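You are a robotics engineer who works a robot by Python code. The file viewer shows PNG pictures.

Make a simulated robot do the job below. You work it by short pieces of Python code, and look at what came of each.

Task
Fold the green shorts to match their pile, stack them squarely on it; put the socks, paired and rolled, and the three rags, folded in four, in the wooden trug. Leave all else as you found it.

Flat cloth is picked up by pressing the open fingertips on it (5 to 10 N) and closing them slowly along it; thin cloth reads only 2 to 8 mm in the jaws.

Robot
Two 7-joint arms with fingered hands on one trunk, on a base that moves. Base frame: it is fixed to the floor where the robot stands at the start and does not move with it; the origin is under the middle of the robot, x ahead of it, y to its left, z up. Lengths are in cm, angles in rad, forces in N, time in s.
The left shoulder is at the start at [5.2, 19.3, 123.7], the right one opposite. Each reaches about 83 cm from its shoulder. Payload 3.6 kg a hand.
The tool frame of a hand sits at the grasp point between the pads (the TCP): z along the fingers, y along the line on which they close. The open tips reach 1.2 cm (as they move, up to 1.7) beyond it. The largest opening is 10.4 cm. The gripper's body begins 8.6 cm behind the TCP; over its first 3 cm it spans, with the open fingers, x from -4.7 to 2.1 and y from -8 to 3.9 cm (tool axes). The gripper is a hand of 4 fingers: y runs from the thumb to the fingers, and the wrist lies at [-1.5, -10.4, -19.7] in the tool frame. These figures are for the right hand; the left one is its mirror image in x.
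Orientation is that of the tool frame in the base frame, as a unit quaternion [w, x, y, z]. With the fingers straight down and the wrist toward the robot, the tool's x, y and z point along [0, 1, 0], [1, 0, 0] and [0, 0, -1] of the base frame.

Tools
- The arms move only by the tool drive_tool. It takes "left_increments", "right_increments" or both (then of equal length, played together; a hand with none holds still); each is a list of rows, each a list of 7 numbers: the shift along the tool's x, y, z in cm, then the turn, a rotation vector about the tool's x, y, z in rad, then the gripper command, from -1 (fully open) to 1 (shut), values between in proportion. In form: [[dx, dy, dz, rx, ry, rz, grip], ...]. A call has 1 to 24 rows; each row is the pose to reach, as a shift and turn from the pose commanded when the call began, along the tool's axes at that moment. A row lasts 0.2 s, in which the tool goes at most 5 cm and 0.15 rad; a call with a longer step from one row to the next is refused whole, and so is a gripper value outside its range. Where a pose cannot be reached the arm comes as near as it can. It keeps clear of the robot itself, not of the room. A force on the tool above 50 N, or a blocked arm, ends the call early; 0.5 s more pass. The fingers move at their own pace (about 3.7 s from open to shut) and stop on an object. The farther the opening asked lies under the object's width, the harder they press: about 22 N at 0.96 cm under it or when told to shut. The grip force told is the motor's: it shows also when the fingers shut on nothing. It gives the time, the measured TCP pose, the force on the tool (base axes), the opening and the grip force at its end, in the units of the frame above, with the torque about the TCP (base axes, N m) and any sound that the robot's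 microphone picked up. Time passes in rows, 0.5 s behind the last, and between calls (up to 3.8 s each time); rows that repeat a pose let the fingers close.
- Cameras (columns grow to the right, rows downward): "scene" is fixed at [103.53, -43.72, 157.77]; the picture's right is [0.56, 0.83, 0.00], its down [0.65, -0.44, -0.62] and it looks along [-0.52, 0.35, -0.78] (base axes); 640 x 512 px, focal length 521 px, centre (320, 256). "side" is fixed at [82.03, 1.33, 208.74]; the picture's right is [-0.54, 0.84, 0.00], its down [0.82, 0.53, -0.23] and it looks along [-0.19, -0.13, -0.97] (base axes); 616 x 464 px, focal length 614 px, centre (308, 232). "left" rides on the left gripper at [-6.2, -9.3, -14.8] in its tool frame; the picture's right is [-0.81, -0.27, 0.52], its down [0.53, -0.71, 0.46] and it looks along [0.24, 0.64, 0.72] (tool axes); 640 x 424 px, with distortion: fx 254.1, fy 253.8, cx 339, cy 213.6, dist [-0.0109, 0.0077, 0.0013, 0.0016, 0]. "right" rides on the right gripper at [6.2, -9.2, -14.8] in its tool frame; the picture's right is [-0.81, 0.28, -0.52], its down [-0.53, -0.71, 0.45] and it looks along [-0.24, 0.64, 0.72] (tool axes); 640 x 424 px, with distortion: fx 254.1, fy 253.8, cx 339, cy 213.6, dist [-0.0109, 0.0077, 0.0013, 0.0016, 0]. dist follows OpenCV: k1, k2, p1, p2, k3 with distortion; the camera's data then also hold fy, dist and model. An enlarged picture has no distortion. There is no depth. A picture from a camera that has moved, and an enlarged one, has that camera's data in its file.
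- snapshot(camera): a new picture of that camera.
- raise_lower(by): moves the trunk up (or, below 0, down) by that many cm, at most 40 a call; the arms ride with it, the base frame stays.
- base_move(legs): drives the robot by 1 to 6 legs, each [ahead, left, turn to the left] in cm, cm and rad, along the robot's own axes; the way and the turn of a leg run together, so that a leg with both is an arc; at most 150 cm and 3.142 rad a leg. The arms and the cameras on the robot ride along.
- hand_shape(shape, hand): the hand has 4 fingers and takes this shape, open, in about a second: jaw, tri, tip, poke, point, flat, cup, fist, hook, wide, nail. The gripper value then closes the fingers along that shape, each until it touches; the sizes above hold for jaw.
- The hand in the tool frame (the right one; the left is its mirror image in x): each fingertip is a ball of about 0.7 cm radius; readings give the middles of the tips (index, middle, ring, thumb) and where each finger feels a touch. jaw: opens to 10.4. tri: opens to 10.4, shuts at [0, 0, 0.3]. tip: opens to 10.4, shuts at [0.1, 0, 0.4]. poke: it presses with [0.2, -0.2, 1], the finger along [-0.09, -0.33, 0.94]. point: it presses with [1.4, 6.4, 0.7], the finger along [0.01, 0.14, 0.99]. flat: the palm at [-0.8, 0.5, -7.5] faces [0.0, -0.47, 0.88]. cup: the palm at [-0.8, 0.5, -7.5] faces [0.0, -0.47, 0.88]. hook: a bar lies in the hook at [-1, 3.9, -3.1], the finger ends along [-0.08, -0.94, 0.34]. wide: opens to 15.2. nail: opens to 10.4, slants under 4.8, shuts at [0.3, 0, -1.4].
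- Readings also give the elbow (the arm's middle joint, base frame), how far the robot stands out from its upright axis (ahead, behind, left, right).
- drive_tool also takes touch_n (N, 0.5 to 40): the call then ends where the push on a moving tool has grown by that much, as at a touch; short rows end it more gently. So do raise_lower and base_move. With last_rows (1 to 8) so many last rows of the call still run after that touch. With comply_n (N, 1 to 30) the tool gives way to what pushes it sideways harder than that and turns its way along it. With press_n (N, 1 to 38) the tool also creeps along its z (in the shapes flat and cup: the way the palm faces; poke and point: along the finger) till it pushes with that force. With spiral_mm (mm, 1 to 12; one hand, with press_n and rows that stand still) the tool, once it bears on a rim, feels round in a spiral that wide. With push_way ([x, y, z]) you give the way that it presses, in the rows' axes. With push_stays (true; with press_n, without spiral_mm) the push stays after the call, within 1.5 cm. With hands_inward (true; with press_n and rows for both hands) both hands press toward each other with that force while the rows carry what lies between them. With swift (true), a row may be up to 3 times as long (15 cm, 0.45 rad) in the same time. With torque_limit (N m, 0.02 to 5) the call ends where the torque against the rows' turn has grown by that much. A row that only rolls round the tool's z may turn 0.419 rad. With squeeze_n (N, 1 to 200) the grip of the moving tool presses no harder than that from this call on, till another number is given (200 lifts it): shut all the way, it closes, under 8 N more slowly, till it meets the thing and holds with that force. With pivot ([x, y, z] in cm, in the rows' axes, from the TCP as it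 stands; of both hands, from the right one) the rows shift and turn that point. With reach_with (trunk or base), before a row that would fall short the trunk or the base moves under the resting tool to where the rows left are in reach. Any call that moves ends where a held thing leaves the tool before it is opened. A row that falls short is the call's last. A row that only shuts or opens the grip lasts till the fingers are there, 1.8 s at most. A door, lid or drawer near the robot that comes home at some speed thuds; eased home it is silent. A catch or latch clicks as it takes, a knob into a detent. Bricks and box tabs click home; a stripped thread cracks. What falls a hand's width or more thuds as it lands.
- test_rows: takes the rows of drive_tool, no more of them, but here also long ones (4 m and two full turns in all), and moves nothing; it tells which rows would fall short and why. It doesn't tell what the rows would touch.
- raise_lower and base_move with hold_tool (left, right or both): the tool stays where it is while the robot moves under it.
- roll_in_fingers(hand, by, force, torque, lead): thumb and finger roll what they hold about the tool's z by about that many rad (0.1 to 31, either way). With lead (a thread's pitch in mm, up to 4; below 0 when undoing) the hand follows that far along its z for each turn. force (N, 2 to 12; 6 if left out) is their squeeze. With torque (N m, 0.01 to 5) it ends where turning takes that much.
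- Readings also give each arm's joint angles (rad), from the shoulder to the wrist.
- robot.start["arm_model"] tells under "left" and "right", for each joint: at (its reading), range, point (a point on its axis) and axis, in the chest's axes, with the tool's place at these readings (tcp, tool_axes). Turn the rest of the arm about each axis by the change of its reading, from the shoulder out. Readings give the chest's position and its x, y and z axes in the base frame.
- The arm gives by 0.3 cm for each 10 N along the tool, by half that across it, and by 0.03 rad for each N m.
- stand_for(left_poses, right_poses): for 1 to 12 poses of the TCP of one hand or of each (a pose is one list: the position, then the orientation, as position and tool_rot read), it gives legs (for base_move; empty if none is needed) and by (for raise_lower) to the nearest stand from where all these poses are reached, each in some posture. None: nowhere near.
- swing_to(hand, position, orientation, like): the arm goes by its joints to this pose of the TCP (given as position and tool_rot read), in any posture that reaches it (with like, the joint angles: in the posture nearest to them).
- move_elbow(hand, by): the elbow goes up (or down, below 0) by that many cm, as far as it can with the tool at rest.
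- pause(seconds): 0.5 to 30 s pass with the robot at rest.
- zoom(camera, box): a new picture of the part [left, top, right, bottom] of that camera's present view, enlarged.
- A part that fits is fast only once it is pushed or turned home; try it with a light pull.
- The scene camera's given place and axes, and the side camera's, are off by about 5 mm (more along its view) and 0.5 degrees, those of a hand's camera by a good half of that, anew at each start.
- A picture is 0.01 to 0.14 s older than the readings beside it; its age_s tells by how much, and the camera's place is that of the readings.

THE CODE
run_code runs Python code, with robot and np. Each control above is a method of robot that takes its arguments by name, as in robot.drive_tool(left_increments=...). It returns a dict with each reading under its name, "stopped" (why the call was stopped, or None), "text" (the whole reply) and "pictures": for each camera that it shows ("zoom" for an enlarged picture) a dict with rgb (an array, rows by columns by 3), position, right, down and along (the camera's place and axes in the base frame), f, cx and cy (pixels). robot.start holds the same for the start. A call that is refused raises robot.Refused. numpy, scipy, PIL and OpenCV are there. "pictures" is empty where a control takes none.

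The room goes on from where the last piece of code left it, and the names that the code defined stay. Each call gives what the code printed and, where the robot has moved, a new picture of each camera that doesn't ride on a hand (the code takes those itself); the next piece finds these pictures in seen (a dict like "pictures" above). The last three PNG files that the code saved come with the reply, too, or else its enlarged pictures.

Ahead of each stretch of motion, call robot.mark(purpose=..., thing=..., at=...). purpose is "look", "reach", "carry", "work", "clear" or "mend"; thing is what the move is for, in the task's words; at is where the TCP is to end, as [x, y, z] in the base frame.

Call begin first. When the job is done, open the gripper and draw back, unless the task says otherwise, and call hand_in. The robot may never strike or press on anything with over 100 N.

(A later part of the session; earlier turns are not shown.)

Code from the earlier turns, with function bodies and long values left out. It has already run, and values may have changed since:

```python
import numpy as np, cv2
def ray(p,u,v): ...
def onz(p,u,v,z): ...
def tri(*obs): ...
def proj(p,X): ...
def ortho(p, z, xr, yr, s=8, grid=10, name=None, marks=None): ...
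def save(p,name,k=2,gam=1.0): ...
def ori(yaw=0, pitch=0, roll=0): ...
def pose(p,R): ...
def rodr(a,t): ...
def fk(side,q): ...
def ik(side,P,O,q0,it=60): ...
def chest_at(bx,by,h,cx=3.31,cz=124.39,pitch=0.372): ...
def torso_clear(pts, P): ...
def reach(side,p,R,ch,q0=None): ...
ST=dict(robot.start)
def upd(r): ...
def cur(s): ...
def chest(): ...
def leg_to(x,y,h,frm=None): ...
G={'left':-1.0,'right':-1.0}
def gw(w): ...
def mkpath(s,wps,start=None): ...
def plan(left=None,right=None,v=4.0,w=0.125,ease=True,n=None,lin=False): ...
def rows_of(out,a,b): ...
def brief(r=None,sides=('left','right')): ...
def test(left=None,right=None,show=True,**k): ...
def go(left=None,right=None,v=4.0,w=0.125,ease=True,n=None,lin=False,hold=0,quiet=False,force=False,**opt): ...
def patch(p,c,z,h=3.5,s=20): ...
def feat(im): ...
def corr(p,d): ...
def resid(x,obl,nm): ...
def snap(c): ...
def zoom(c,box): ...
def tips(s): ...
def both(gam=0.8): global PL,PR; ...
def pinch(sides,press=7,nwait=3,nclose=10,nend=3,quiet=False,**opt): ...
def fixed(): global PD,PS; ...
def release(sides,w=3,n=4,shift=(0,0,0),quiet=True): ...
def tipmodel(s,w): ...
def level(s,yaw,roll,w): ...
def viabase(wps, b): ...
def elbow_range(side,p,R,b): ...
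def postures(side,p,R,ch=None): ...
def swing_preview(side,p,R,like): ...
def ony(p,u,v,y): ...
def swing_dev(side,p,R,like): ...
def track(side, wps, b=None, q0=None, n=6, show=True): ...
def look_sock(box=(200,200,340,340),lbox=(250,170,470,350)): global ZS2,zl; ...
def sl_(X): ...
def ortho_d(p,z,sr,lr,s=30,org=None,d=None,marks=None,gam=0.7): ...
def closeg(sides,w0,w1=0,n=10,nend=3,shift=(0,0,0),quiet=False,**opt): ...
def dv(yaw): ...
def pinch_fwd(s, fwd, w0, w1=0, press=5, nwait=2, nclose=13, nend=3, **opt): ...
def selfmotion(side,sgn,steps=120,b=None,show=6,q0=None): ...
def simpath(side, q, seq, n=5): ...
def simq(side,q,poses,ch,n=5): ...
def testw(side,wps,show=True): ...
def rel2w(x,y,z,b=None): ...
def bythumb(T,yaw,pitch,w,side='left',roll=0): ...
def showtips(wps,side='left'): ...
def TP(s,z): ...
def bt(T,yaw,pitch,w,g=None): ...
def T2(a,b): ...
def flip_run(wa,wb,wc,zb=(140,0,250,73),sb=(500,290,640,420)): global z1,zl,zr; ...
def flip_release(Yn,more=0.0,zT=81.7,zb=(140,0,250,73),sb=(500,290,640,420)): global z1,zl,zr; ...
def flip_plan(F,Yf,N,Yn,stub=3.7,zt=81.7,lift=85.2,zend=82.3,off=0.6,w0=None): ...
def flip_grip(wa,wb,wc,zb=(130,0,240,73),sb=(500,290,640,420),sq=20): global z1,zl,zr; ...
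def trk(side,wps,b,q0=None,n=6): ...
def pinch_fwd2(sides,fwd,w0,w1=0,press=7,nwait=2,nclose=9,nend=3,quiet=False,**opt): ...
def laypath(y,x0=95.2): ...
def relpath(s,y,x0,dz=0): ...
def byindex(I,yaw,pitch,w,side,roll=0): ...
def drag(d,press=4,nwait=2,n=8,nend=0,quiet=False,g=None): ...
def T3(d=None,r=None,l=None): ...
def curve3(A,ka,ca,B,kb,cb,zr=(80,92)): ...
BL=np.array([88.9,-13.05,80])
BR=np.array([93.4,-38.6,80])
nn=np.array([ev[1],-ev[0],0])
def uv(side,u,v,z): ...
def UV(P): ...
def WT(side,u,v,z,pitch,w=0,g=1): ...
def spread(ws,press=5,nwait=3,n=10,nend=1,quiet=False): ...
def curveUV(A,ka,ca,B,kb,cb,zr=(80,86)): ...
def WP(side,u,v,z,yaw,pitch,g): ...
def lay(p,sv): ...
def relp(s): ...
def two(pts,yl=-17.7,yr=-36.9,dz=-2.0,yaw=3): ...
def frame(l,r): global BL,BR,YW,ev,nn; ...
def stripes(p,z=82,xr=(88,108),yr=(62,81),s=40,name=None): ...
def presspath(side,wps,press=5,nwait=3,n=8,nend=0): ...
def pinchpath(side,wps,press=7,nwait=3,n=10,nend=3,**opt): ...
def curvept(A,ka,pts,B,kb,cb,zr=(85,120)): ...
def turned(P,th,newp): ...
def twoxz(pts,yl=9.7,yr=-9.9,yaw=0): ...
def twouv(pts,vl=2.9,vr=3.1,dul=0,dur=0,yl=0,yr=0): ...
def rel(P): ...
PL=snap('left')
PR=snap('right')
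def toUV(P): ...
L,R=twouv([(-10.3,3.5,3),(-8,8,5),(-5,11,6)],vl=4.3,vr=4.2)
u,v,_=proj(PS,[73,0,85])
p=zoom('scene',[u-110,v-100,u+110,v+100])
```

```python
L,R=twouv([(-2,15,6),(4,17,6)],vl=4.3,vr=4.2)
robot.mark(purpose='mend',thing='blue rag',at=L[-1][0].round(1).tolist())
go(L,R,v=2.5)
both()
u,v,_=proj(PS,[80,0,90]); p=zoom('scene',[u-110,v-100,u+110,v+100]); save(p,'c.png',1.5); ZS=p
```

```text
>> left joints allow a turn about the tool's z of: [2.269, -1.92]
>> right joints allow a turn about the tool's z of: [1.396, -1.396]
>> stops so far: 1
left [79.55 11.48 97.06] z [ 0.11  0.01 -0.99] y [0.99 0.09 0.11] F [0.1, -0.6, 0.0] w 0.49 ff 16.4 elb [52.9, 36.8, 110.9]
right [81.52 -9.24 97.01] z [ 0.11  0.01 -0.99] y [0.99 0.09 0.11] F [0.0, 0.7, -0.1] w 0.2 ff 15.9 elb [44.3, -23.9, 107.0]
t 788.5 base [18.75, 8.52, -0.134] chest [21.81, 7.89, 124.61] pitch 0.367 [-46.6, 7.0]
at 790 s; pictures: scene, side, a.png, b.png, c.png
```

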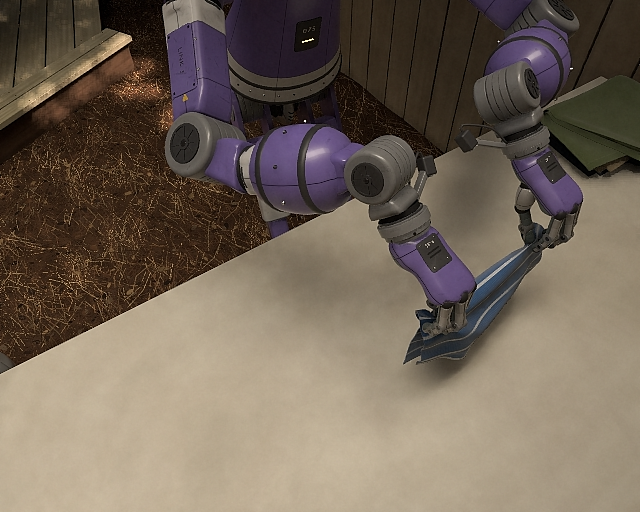

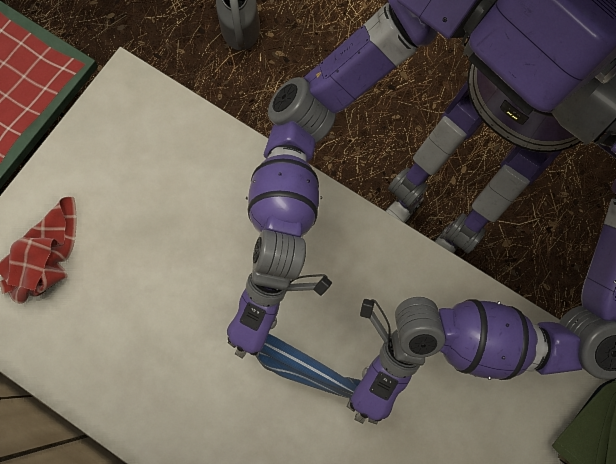

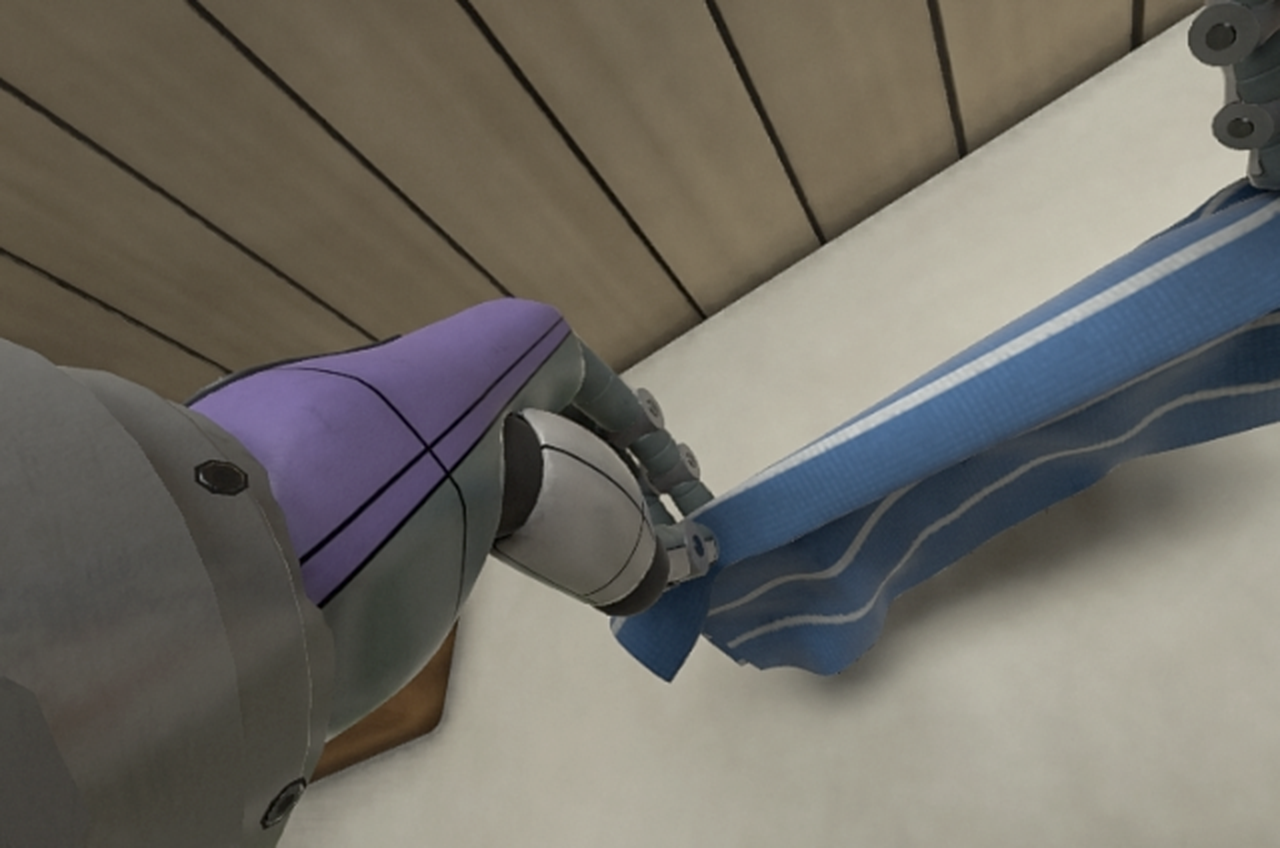

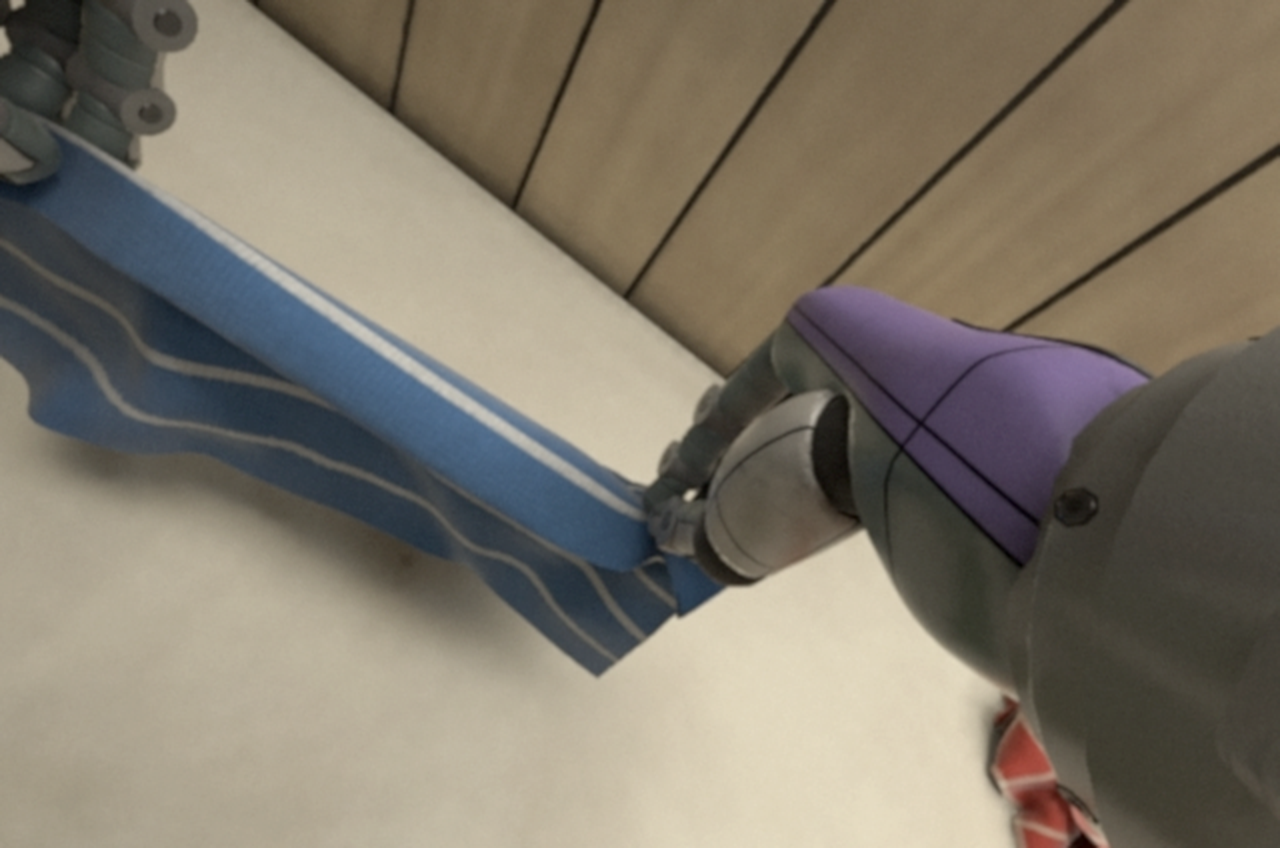

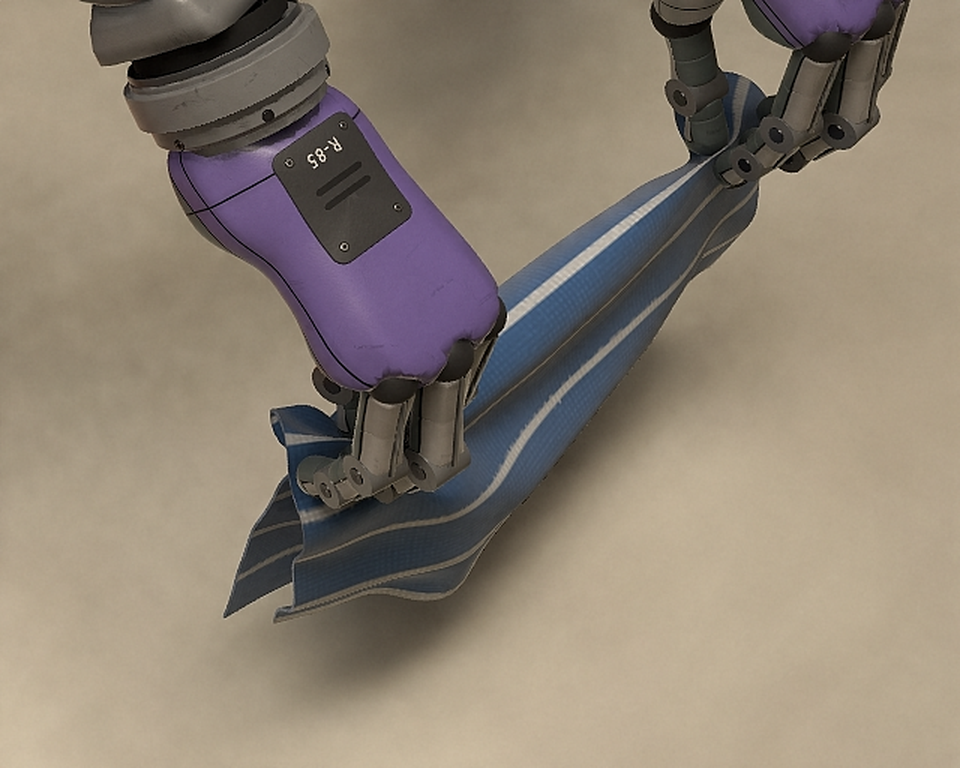

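```python
p=zoom('scene',[395,300,485,380]); save(p,'a.png',1.6,0.7); Z1=p
p=zoom('right',[200,240,380,360]); save(p,'b.png',1.6,0.7); Z2=p
p=zoom('left',[320,230,500,350]); save(p,'c.png',1.6,0.7); Z3=p
print(Z1['rgb'].shape,Z2['rgb'].shape)
```

```text
(512, 640, 3) (422, 640, 3)
at 790 s; pictures: a.png, b.png, c.png
```

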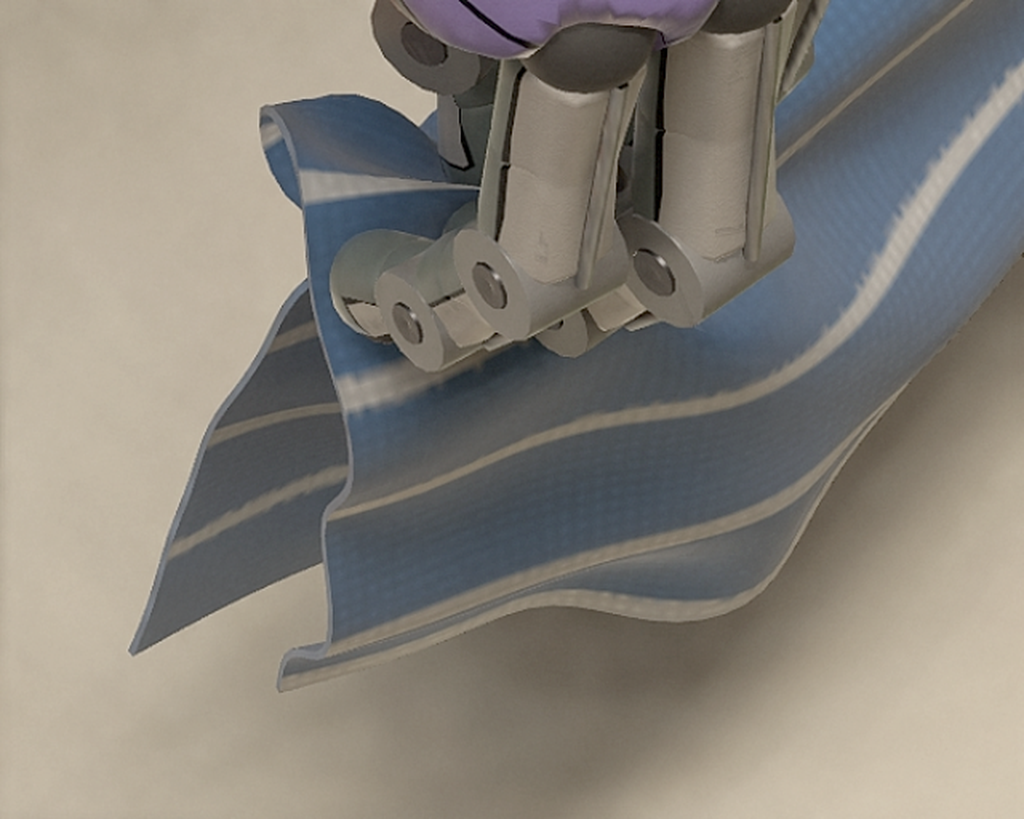

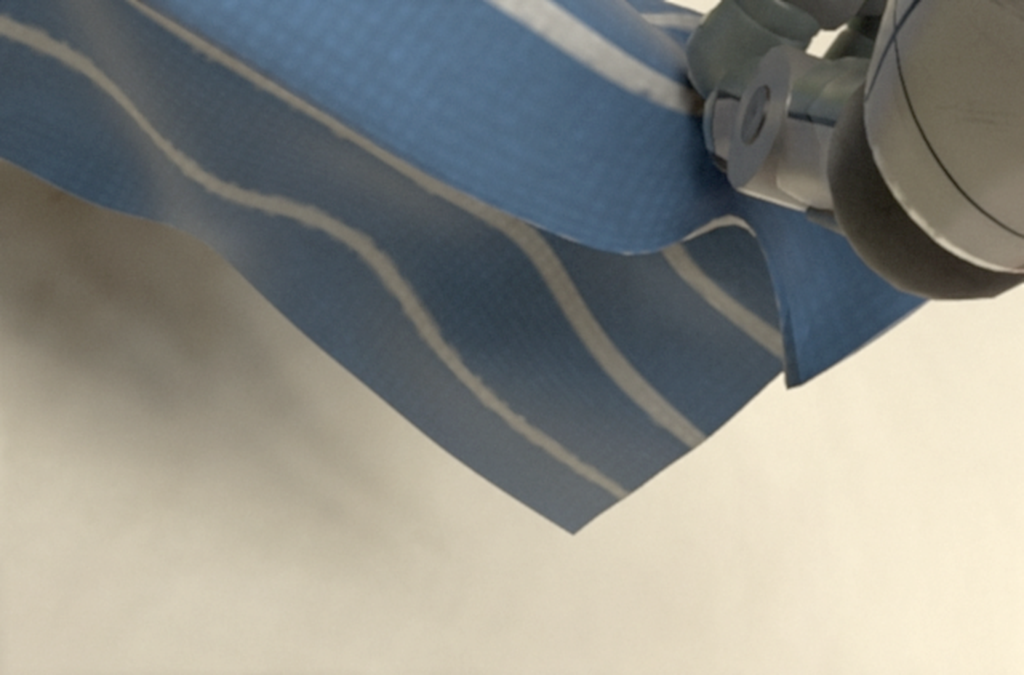

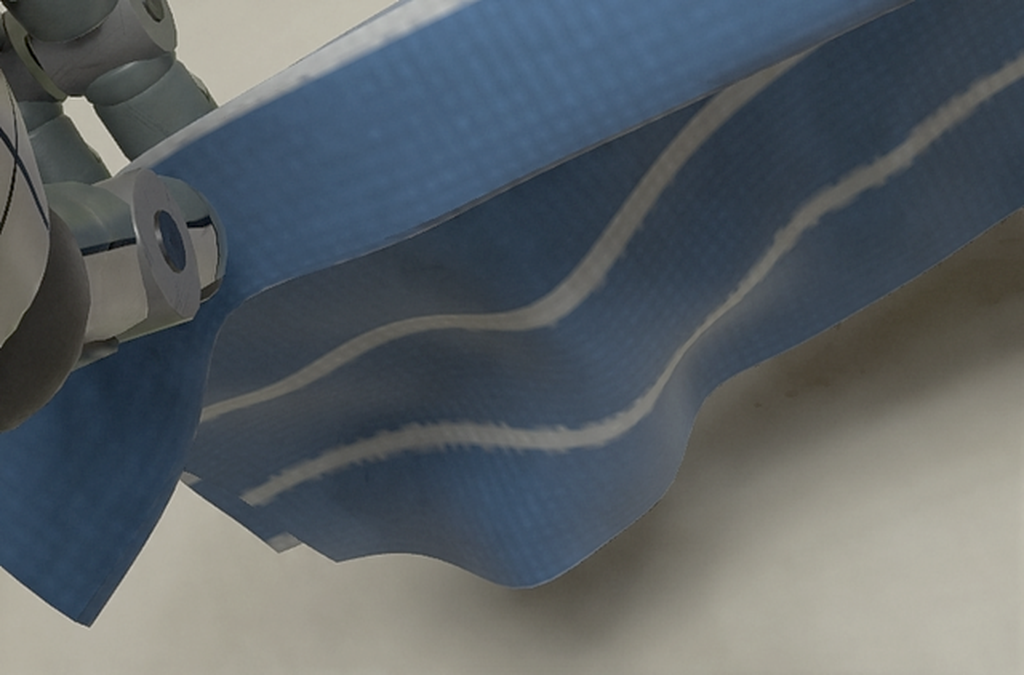

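```python
k=1.6
A=tri((Z1,133/k,655/k),(Z2,575/k,533/k)); print('lower R corner',A,toUV(A[0]))
# top corner R along ray
o,d=ray(Z1,279/k,690/k)
for z in (84,85,86,87,88):
    P=o+d*(z-o[2])/d[2]; print(z,toUV(P))
print('fold R',tri((Z1,263/k,115/k),(Z2,790/k,385/k)))
both()
k=2
for nm,a,b in [('bump',(835,674),(35,422)),('kink',(1115,468),(455,560))]:
    A=tri((PL,a[0]/k,a[1]/k),(PR,b[0]/k,b[1]/k)); print(nm,A,toUV(A[0]))
A=curvept(PL,2,[(835,674),(900,597),(1000,535),(1100,478),(1200,443),(1270,425)],PR,2,[(0,358),(30,385),(30,415),(70,440),(130,452),(200,453),(300,500),(400,548),(455,560),(520,615),(598,675)],zr=(80,100))
print([toUV(a) for a in A])
p=zoom('side',[220,310,420,440]); save(p,'c.png',1.6,0.7); Z4=p
```

```text
lower R corner (array([ 80.43, -13.08,  85.11]), [0.11, 0.11]) [2.58 0.47]
84 [4.16 2.33]
85 [4.42 1.86]
86 [4.67 1.39]
87 [4.93 0.93]
88 [5.18 0.46]
fold R (array([ 78.77, -11.1 ,  96.12]), [0.05, 0.05])
bump (array([76.44, 10.53, 87.11]), [0.04, 0.04]) [ 0.76 24.34]
kink (array([81.12, -3.85, 84.96]), [0.01, 0.01]) [4.11 9.6 ]
[77.48 11.49 83.4 ] 1.1
[79.78  6.98 83.58] 0.0
[82.27  1.08 80.11] 3.3
[81.41 -3.43 83.94] 0.1
[80.56 -6.62 85.41] 0.1
[81.04 -9.71 83.46] 0.1
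[array([ 1.89, 25.21]), array([ 3.76, 20.51]), array([ 5.7, 14.4]), array([4.44, 9.99]), array([3.3 , 6.89]), array([3.5 , 3.77])]
at 790 s; pictures: a.png, b.png, c.png
```

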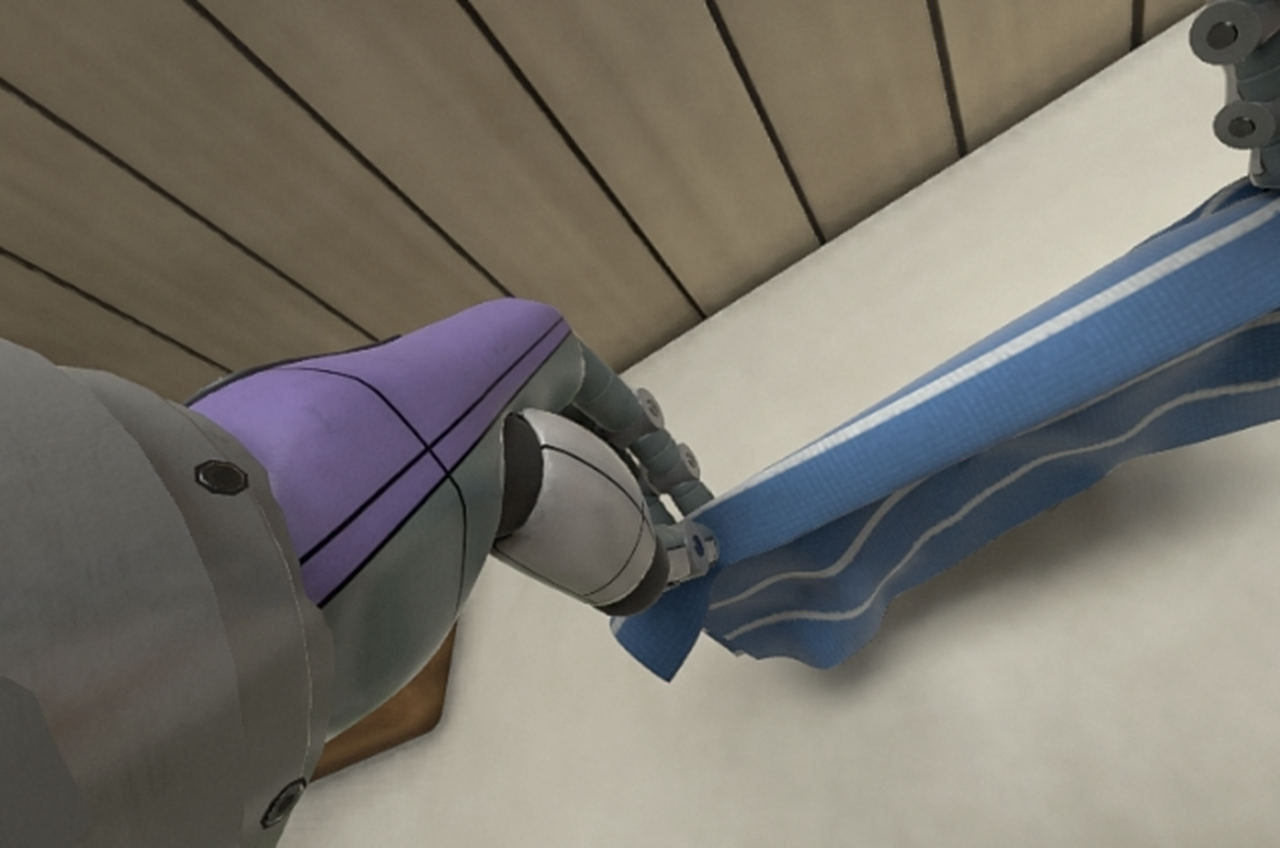

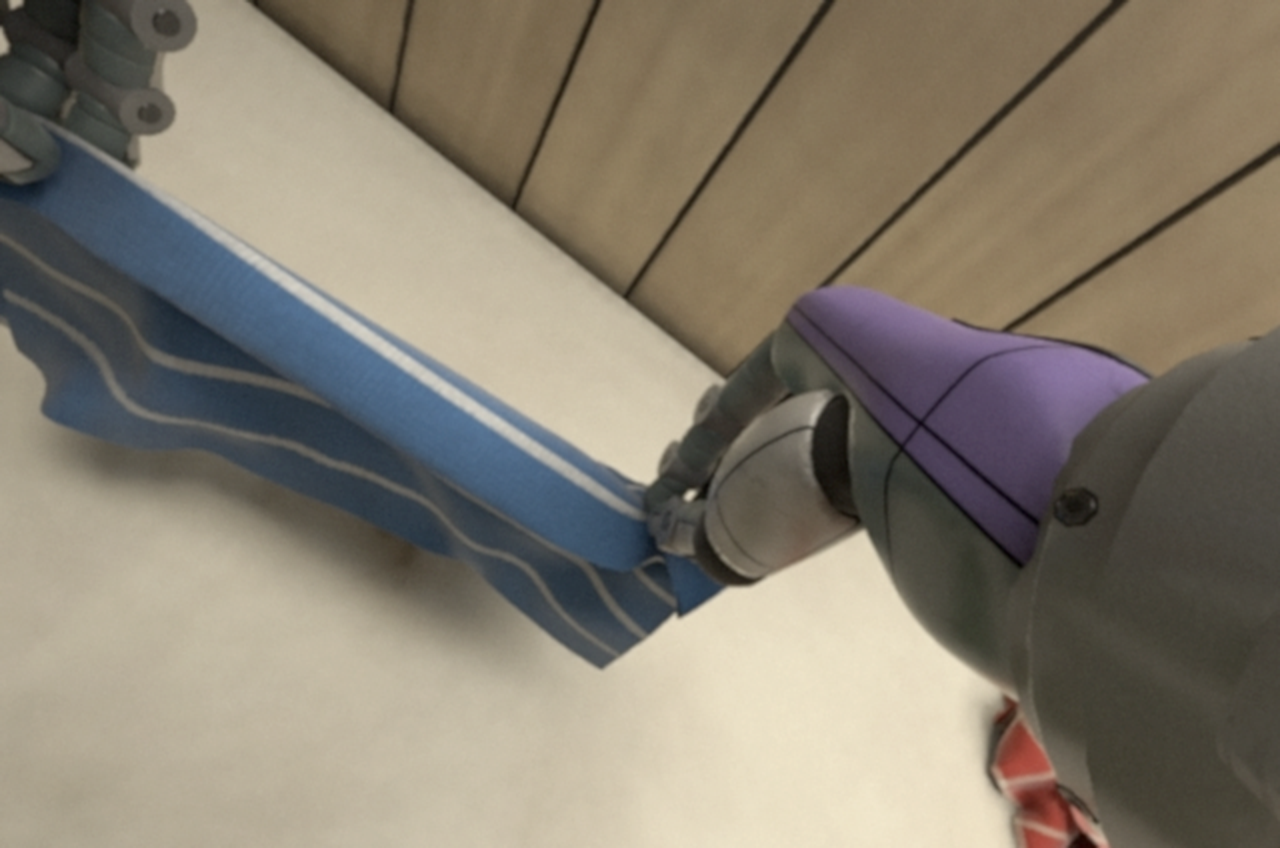

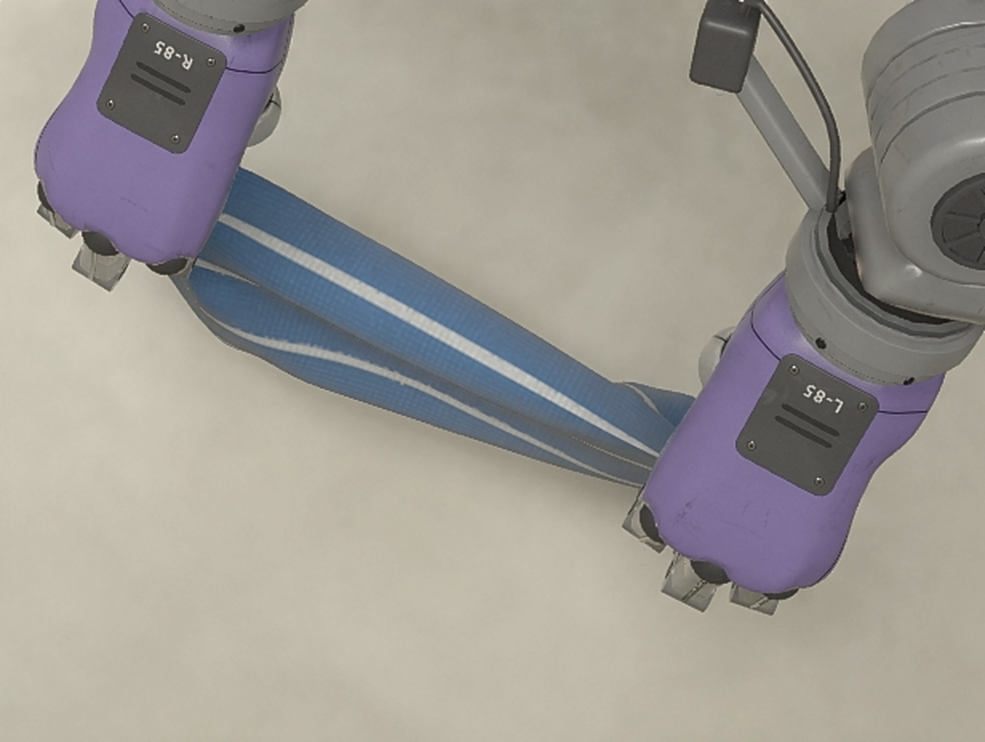

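```python
L,R=twouv([(6.5,14.8,6),(6,12.6,6),(2.5,11,6),(-1.5,9.8,5),(-5.5,7.4,4)],vl=4.3,vr=4.2)
robot.mark(purpose='mend',thing='blue rag',at=L[-1][0].round(1).tolist())
go(L,R,v=2.0)
both()
u,v,_=proj(PS,[75,0,84]); p=zoom('scene',[u-110,v-100,u+110,v+100]); save(p,'c.png',1.5); ZS=p
```

```text
>> left joints allow a turn about the tool's z of: [4.014, -0.698]
>> right joints allow a turn about the tool's z of: [1.396, -2.269]
>> stops so far: 1
left [70.22 10.61 87.39] z [ 0.07  0.01 -1.  ] y [0.99 0.09 0.07] F [0.3, 0.0, -0.4] w 0.49 ff 15.9 elb [48.9, 38.3, 105.7]
right [ 72.01 -10.06  87.41] z [ 0.07  0.01 -1.  ] y [0.99 0.08 0.07] F [0.3, 0.0, -0.1] w 0.2 ff 15.7 elb [36.0, -27.6, 101.7]
t 793.6 base [18.75, 8.52, -0.134] chest [21.8, 7.89, 124.65] pitch 0.366 [-46.6, 7.0]
at 794 s; pictures: scene, side, a.png, b.png, c.png
```

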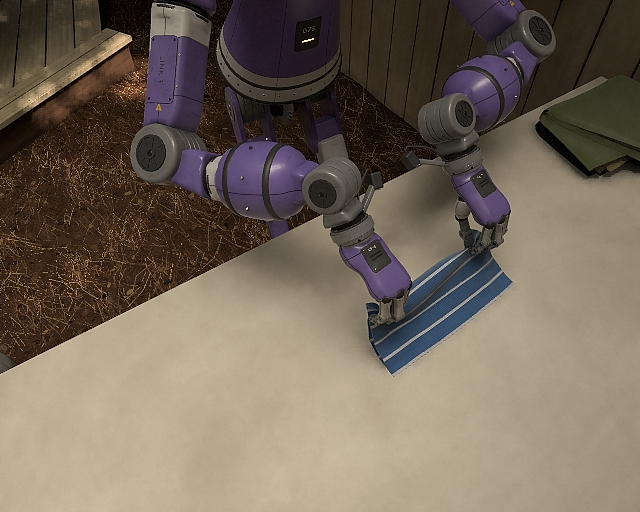

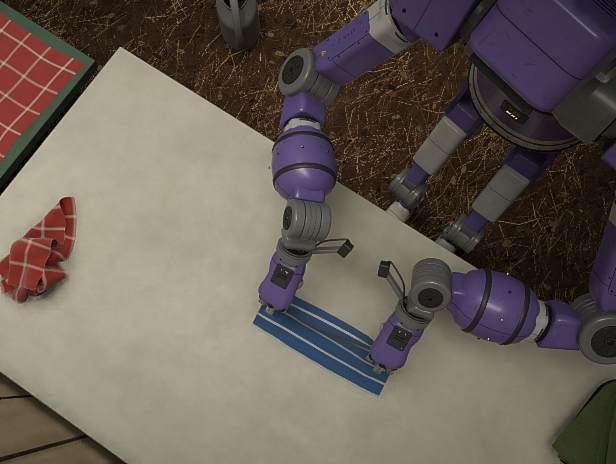

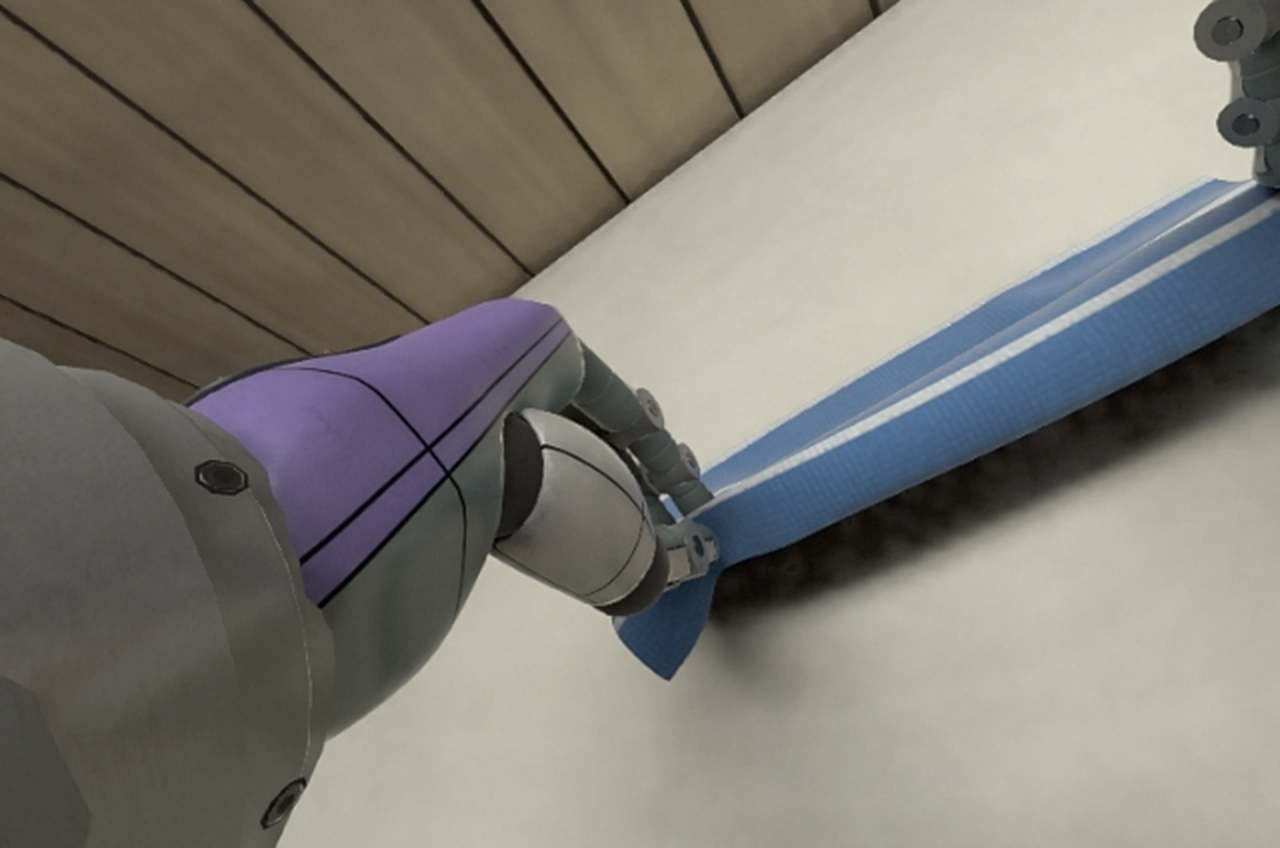

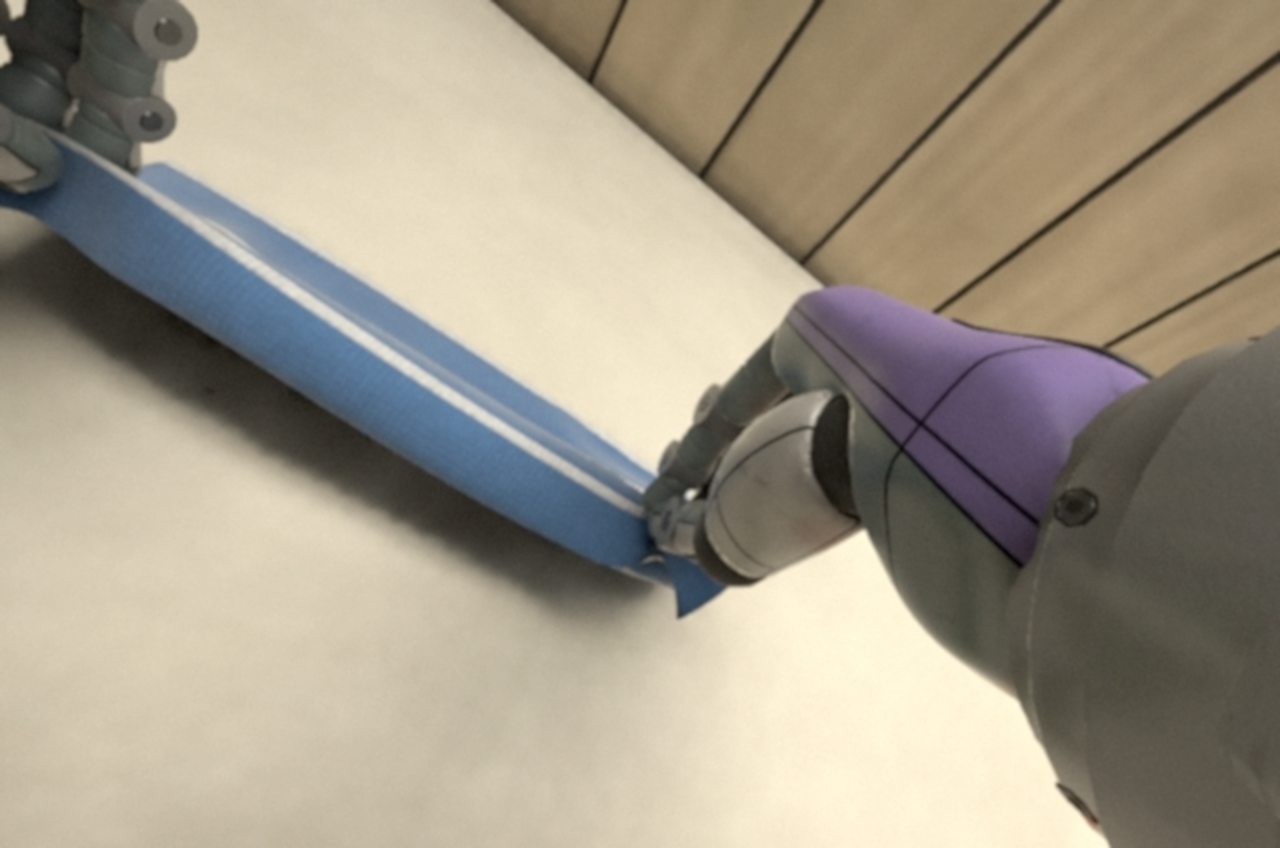

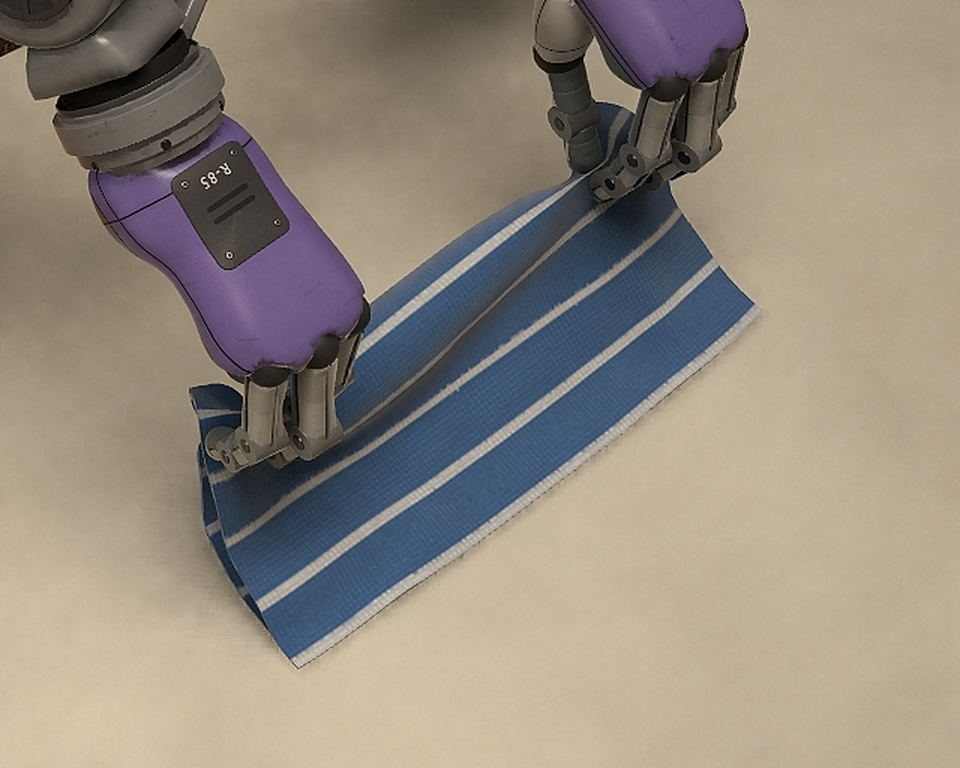

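```python
print(toUV(onz(ZS,298/1.5,668/1.5,80.4)),toUV(onz(ZS,762/1.5,312/1.5,80.4)))
L,R=twouv([(-8.3,4.6,3),(-9.8,1.9,2)],vl=4.25,vr=4.15)
robot.mark(purpose='mend',thing='blue rag',at=L[-1][0].round(1).tolist())
go(L,R,v=1.6)
both()
u,v,_=proj(PS,[71,0,82]); p=zoom('scene',[u-110,v-100,u+110,v+100]); save(p,'c.png',1.5); ZS=p
```

```text
[ 1.98 -0.06] [ 2.83 29.54]
>> left joints allow a turn about the tool's z of: [1.396, -0.873]
>> right joints allow a turn about the tool's z of: [1.396, -2.618]
>> stops so far: 1
left [65.81 10.3  81.91] z [ 0.03 -0.   -1.  ] y [1.   0.09 0.03] F [-0.1, -0.2, 0.0] w 0.49 ff 16.1 elb [46.69, 38.6, 103.3]
right [ 67.7  -10.58  81.8 ] z [ 0.03  0.   -1.  ] y [0.99 0.1  0.03] F [0.3, 0.8, 1.1] w 0.2 ff 16.1 elb [32.3, -28.4, 100.1]
t 795.1 base [18.75, 8.52, -0.134] chest [21.81, 7.89, 124.62] pitch 0.367 [-46.6, 7.0]
at 795 s; pictures: scene, side, a.png, b.png, c.png
```

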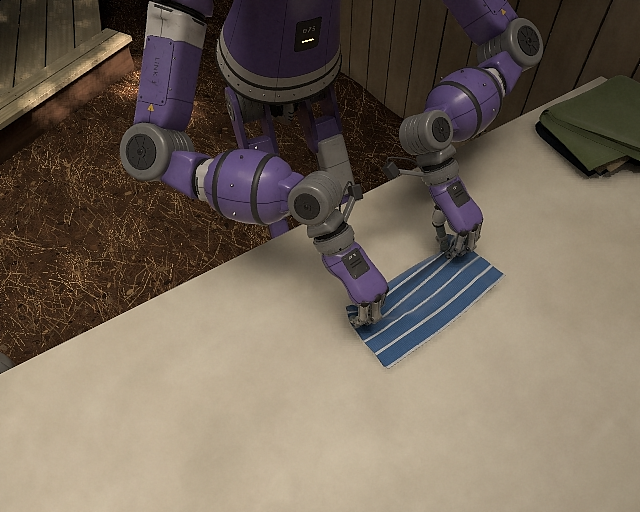

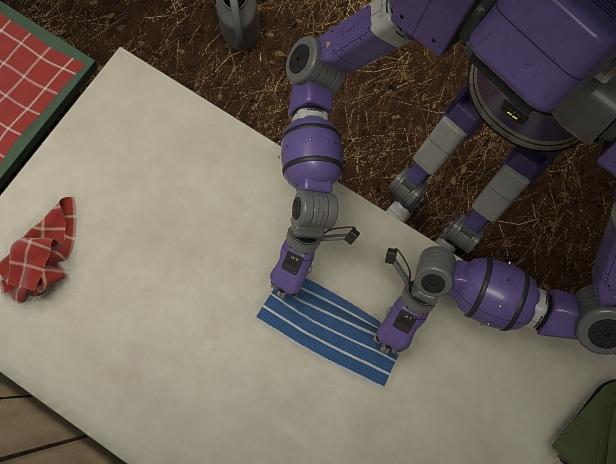

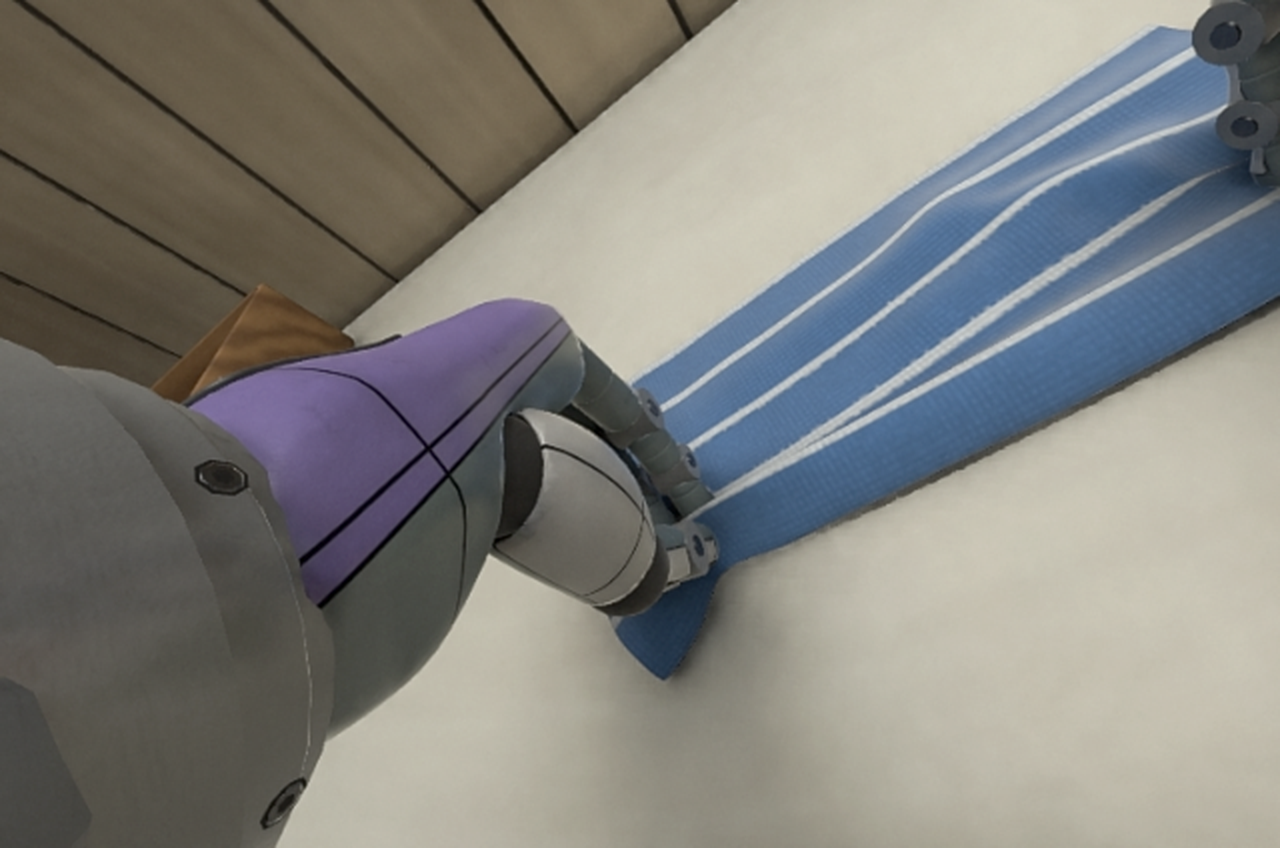

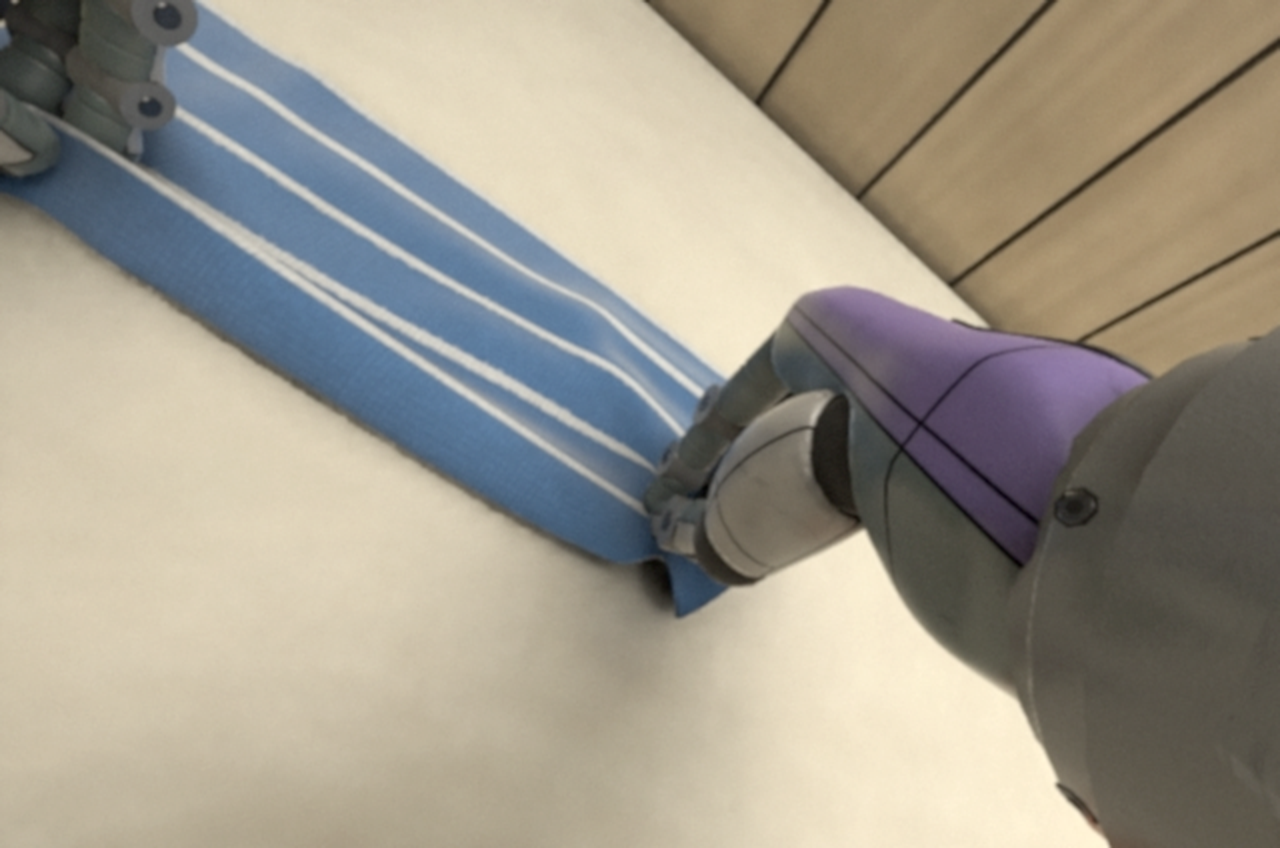

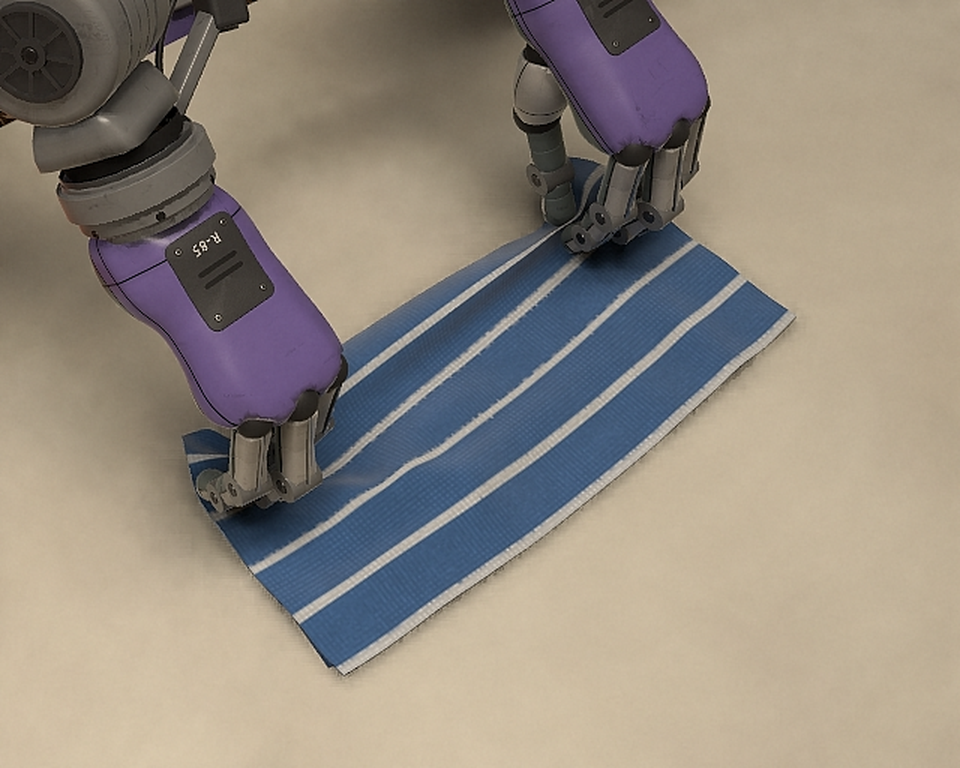

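```python
robot.mark(purpose='clear',thing='blue rag',at=uv('left',-10,4.3,6).round(1).tolist())
release(['left','right'],w=3.2,n=5,shift=-nn*0.7+np.array([0,0,-0.15]))
C0=(BL+BR)/2+nn*(-5.8)
L=[(uv('left',-10.5,4.3,5.5),ori(YW,2),gw(3.6)),(uv('left',-9,6,10),ori(YW-20,2),gw(4.4)),(C0+[0,3,11],ori(YW-65,1),gw(4.4))]
R=[(uv('right',-10.5,4.2,5.5),ori(YW,2),gw(3.6)),(np.array([68,-15,91.]),ori(YW,4),gw(4)),(np.array([68,-23,96.]),ori(YW,5),gw(4))]
print(test(L,R))
go(L,R,v=3.5)
fixed()
ortho(PD,80.5,(55,85),(-22,22),s=24,grid=5,name='a.png')
u,v,_=proj(PS,[71,0,82]); p=zoom('scene',[u-110,v-100,u+110,v+100]); save(p,'c.png',1.5); ZS=p
ortho(ZS,80.5,(55,85),(-22,22),s=24,grid=5,name='b.png');
```

```text
N 12 | every row is in reach
True
>> left joints allow a turn about the tool's z of: [1.745, -3.142]
>> right joints allow a turn about the tool's z of: [1.222, -3.316]
>> stops so far: 1
left [70.7   3.4  90.91] z [ 0.01 -0.01 -1.  ] y [ 0.51 -0.86  0.02] F [0.1, 0.5, 0.2] w 4.37 ff 0.0 elb [52.5, 38.7, 111.6]
right [ 67.97 -22.99  95.96] z [ 0.09  0.   -1.  ] y [0.99 0.09 0.09] F [0.2, -0.1, -0.1] w 3.89 ff 0.0 elb [30.2, -36.8, 108.0]
t 799.9 base [18.75, 8.52, -0.134] chest [21.82, 7.89, 124.59] pitch 0.368 [-46.6, 7.0]
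at 800 s; pictures: scene, side, a.png, c.png, b.png
```

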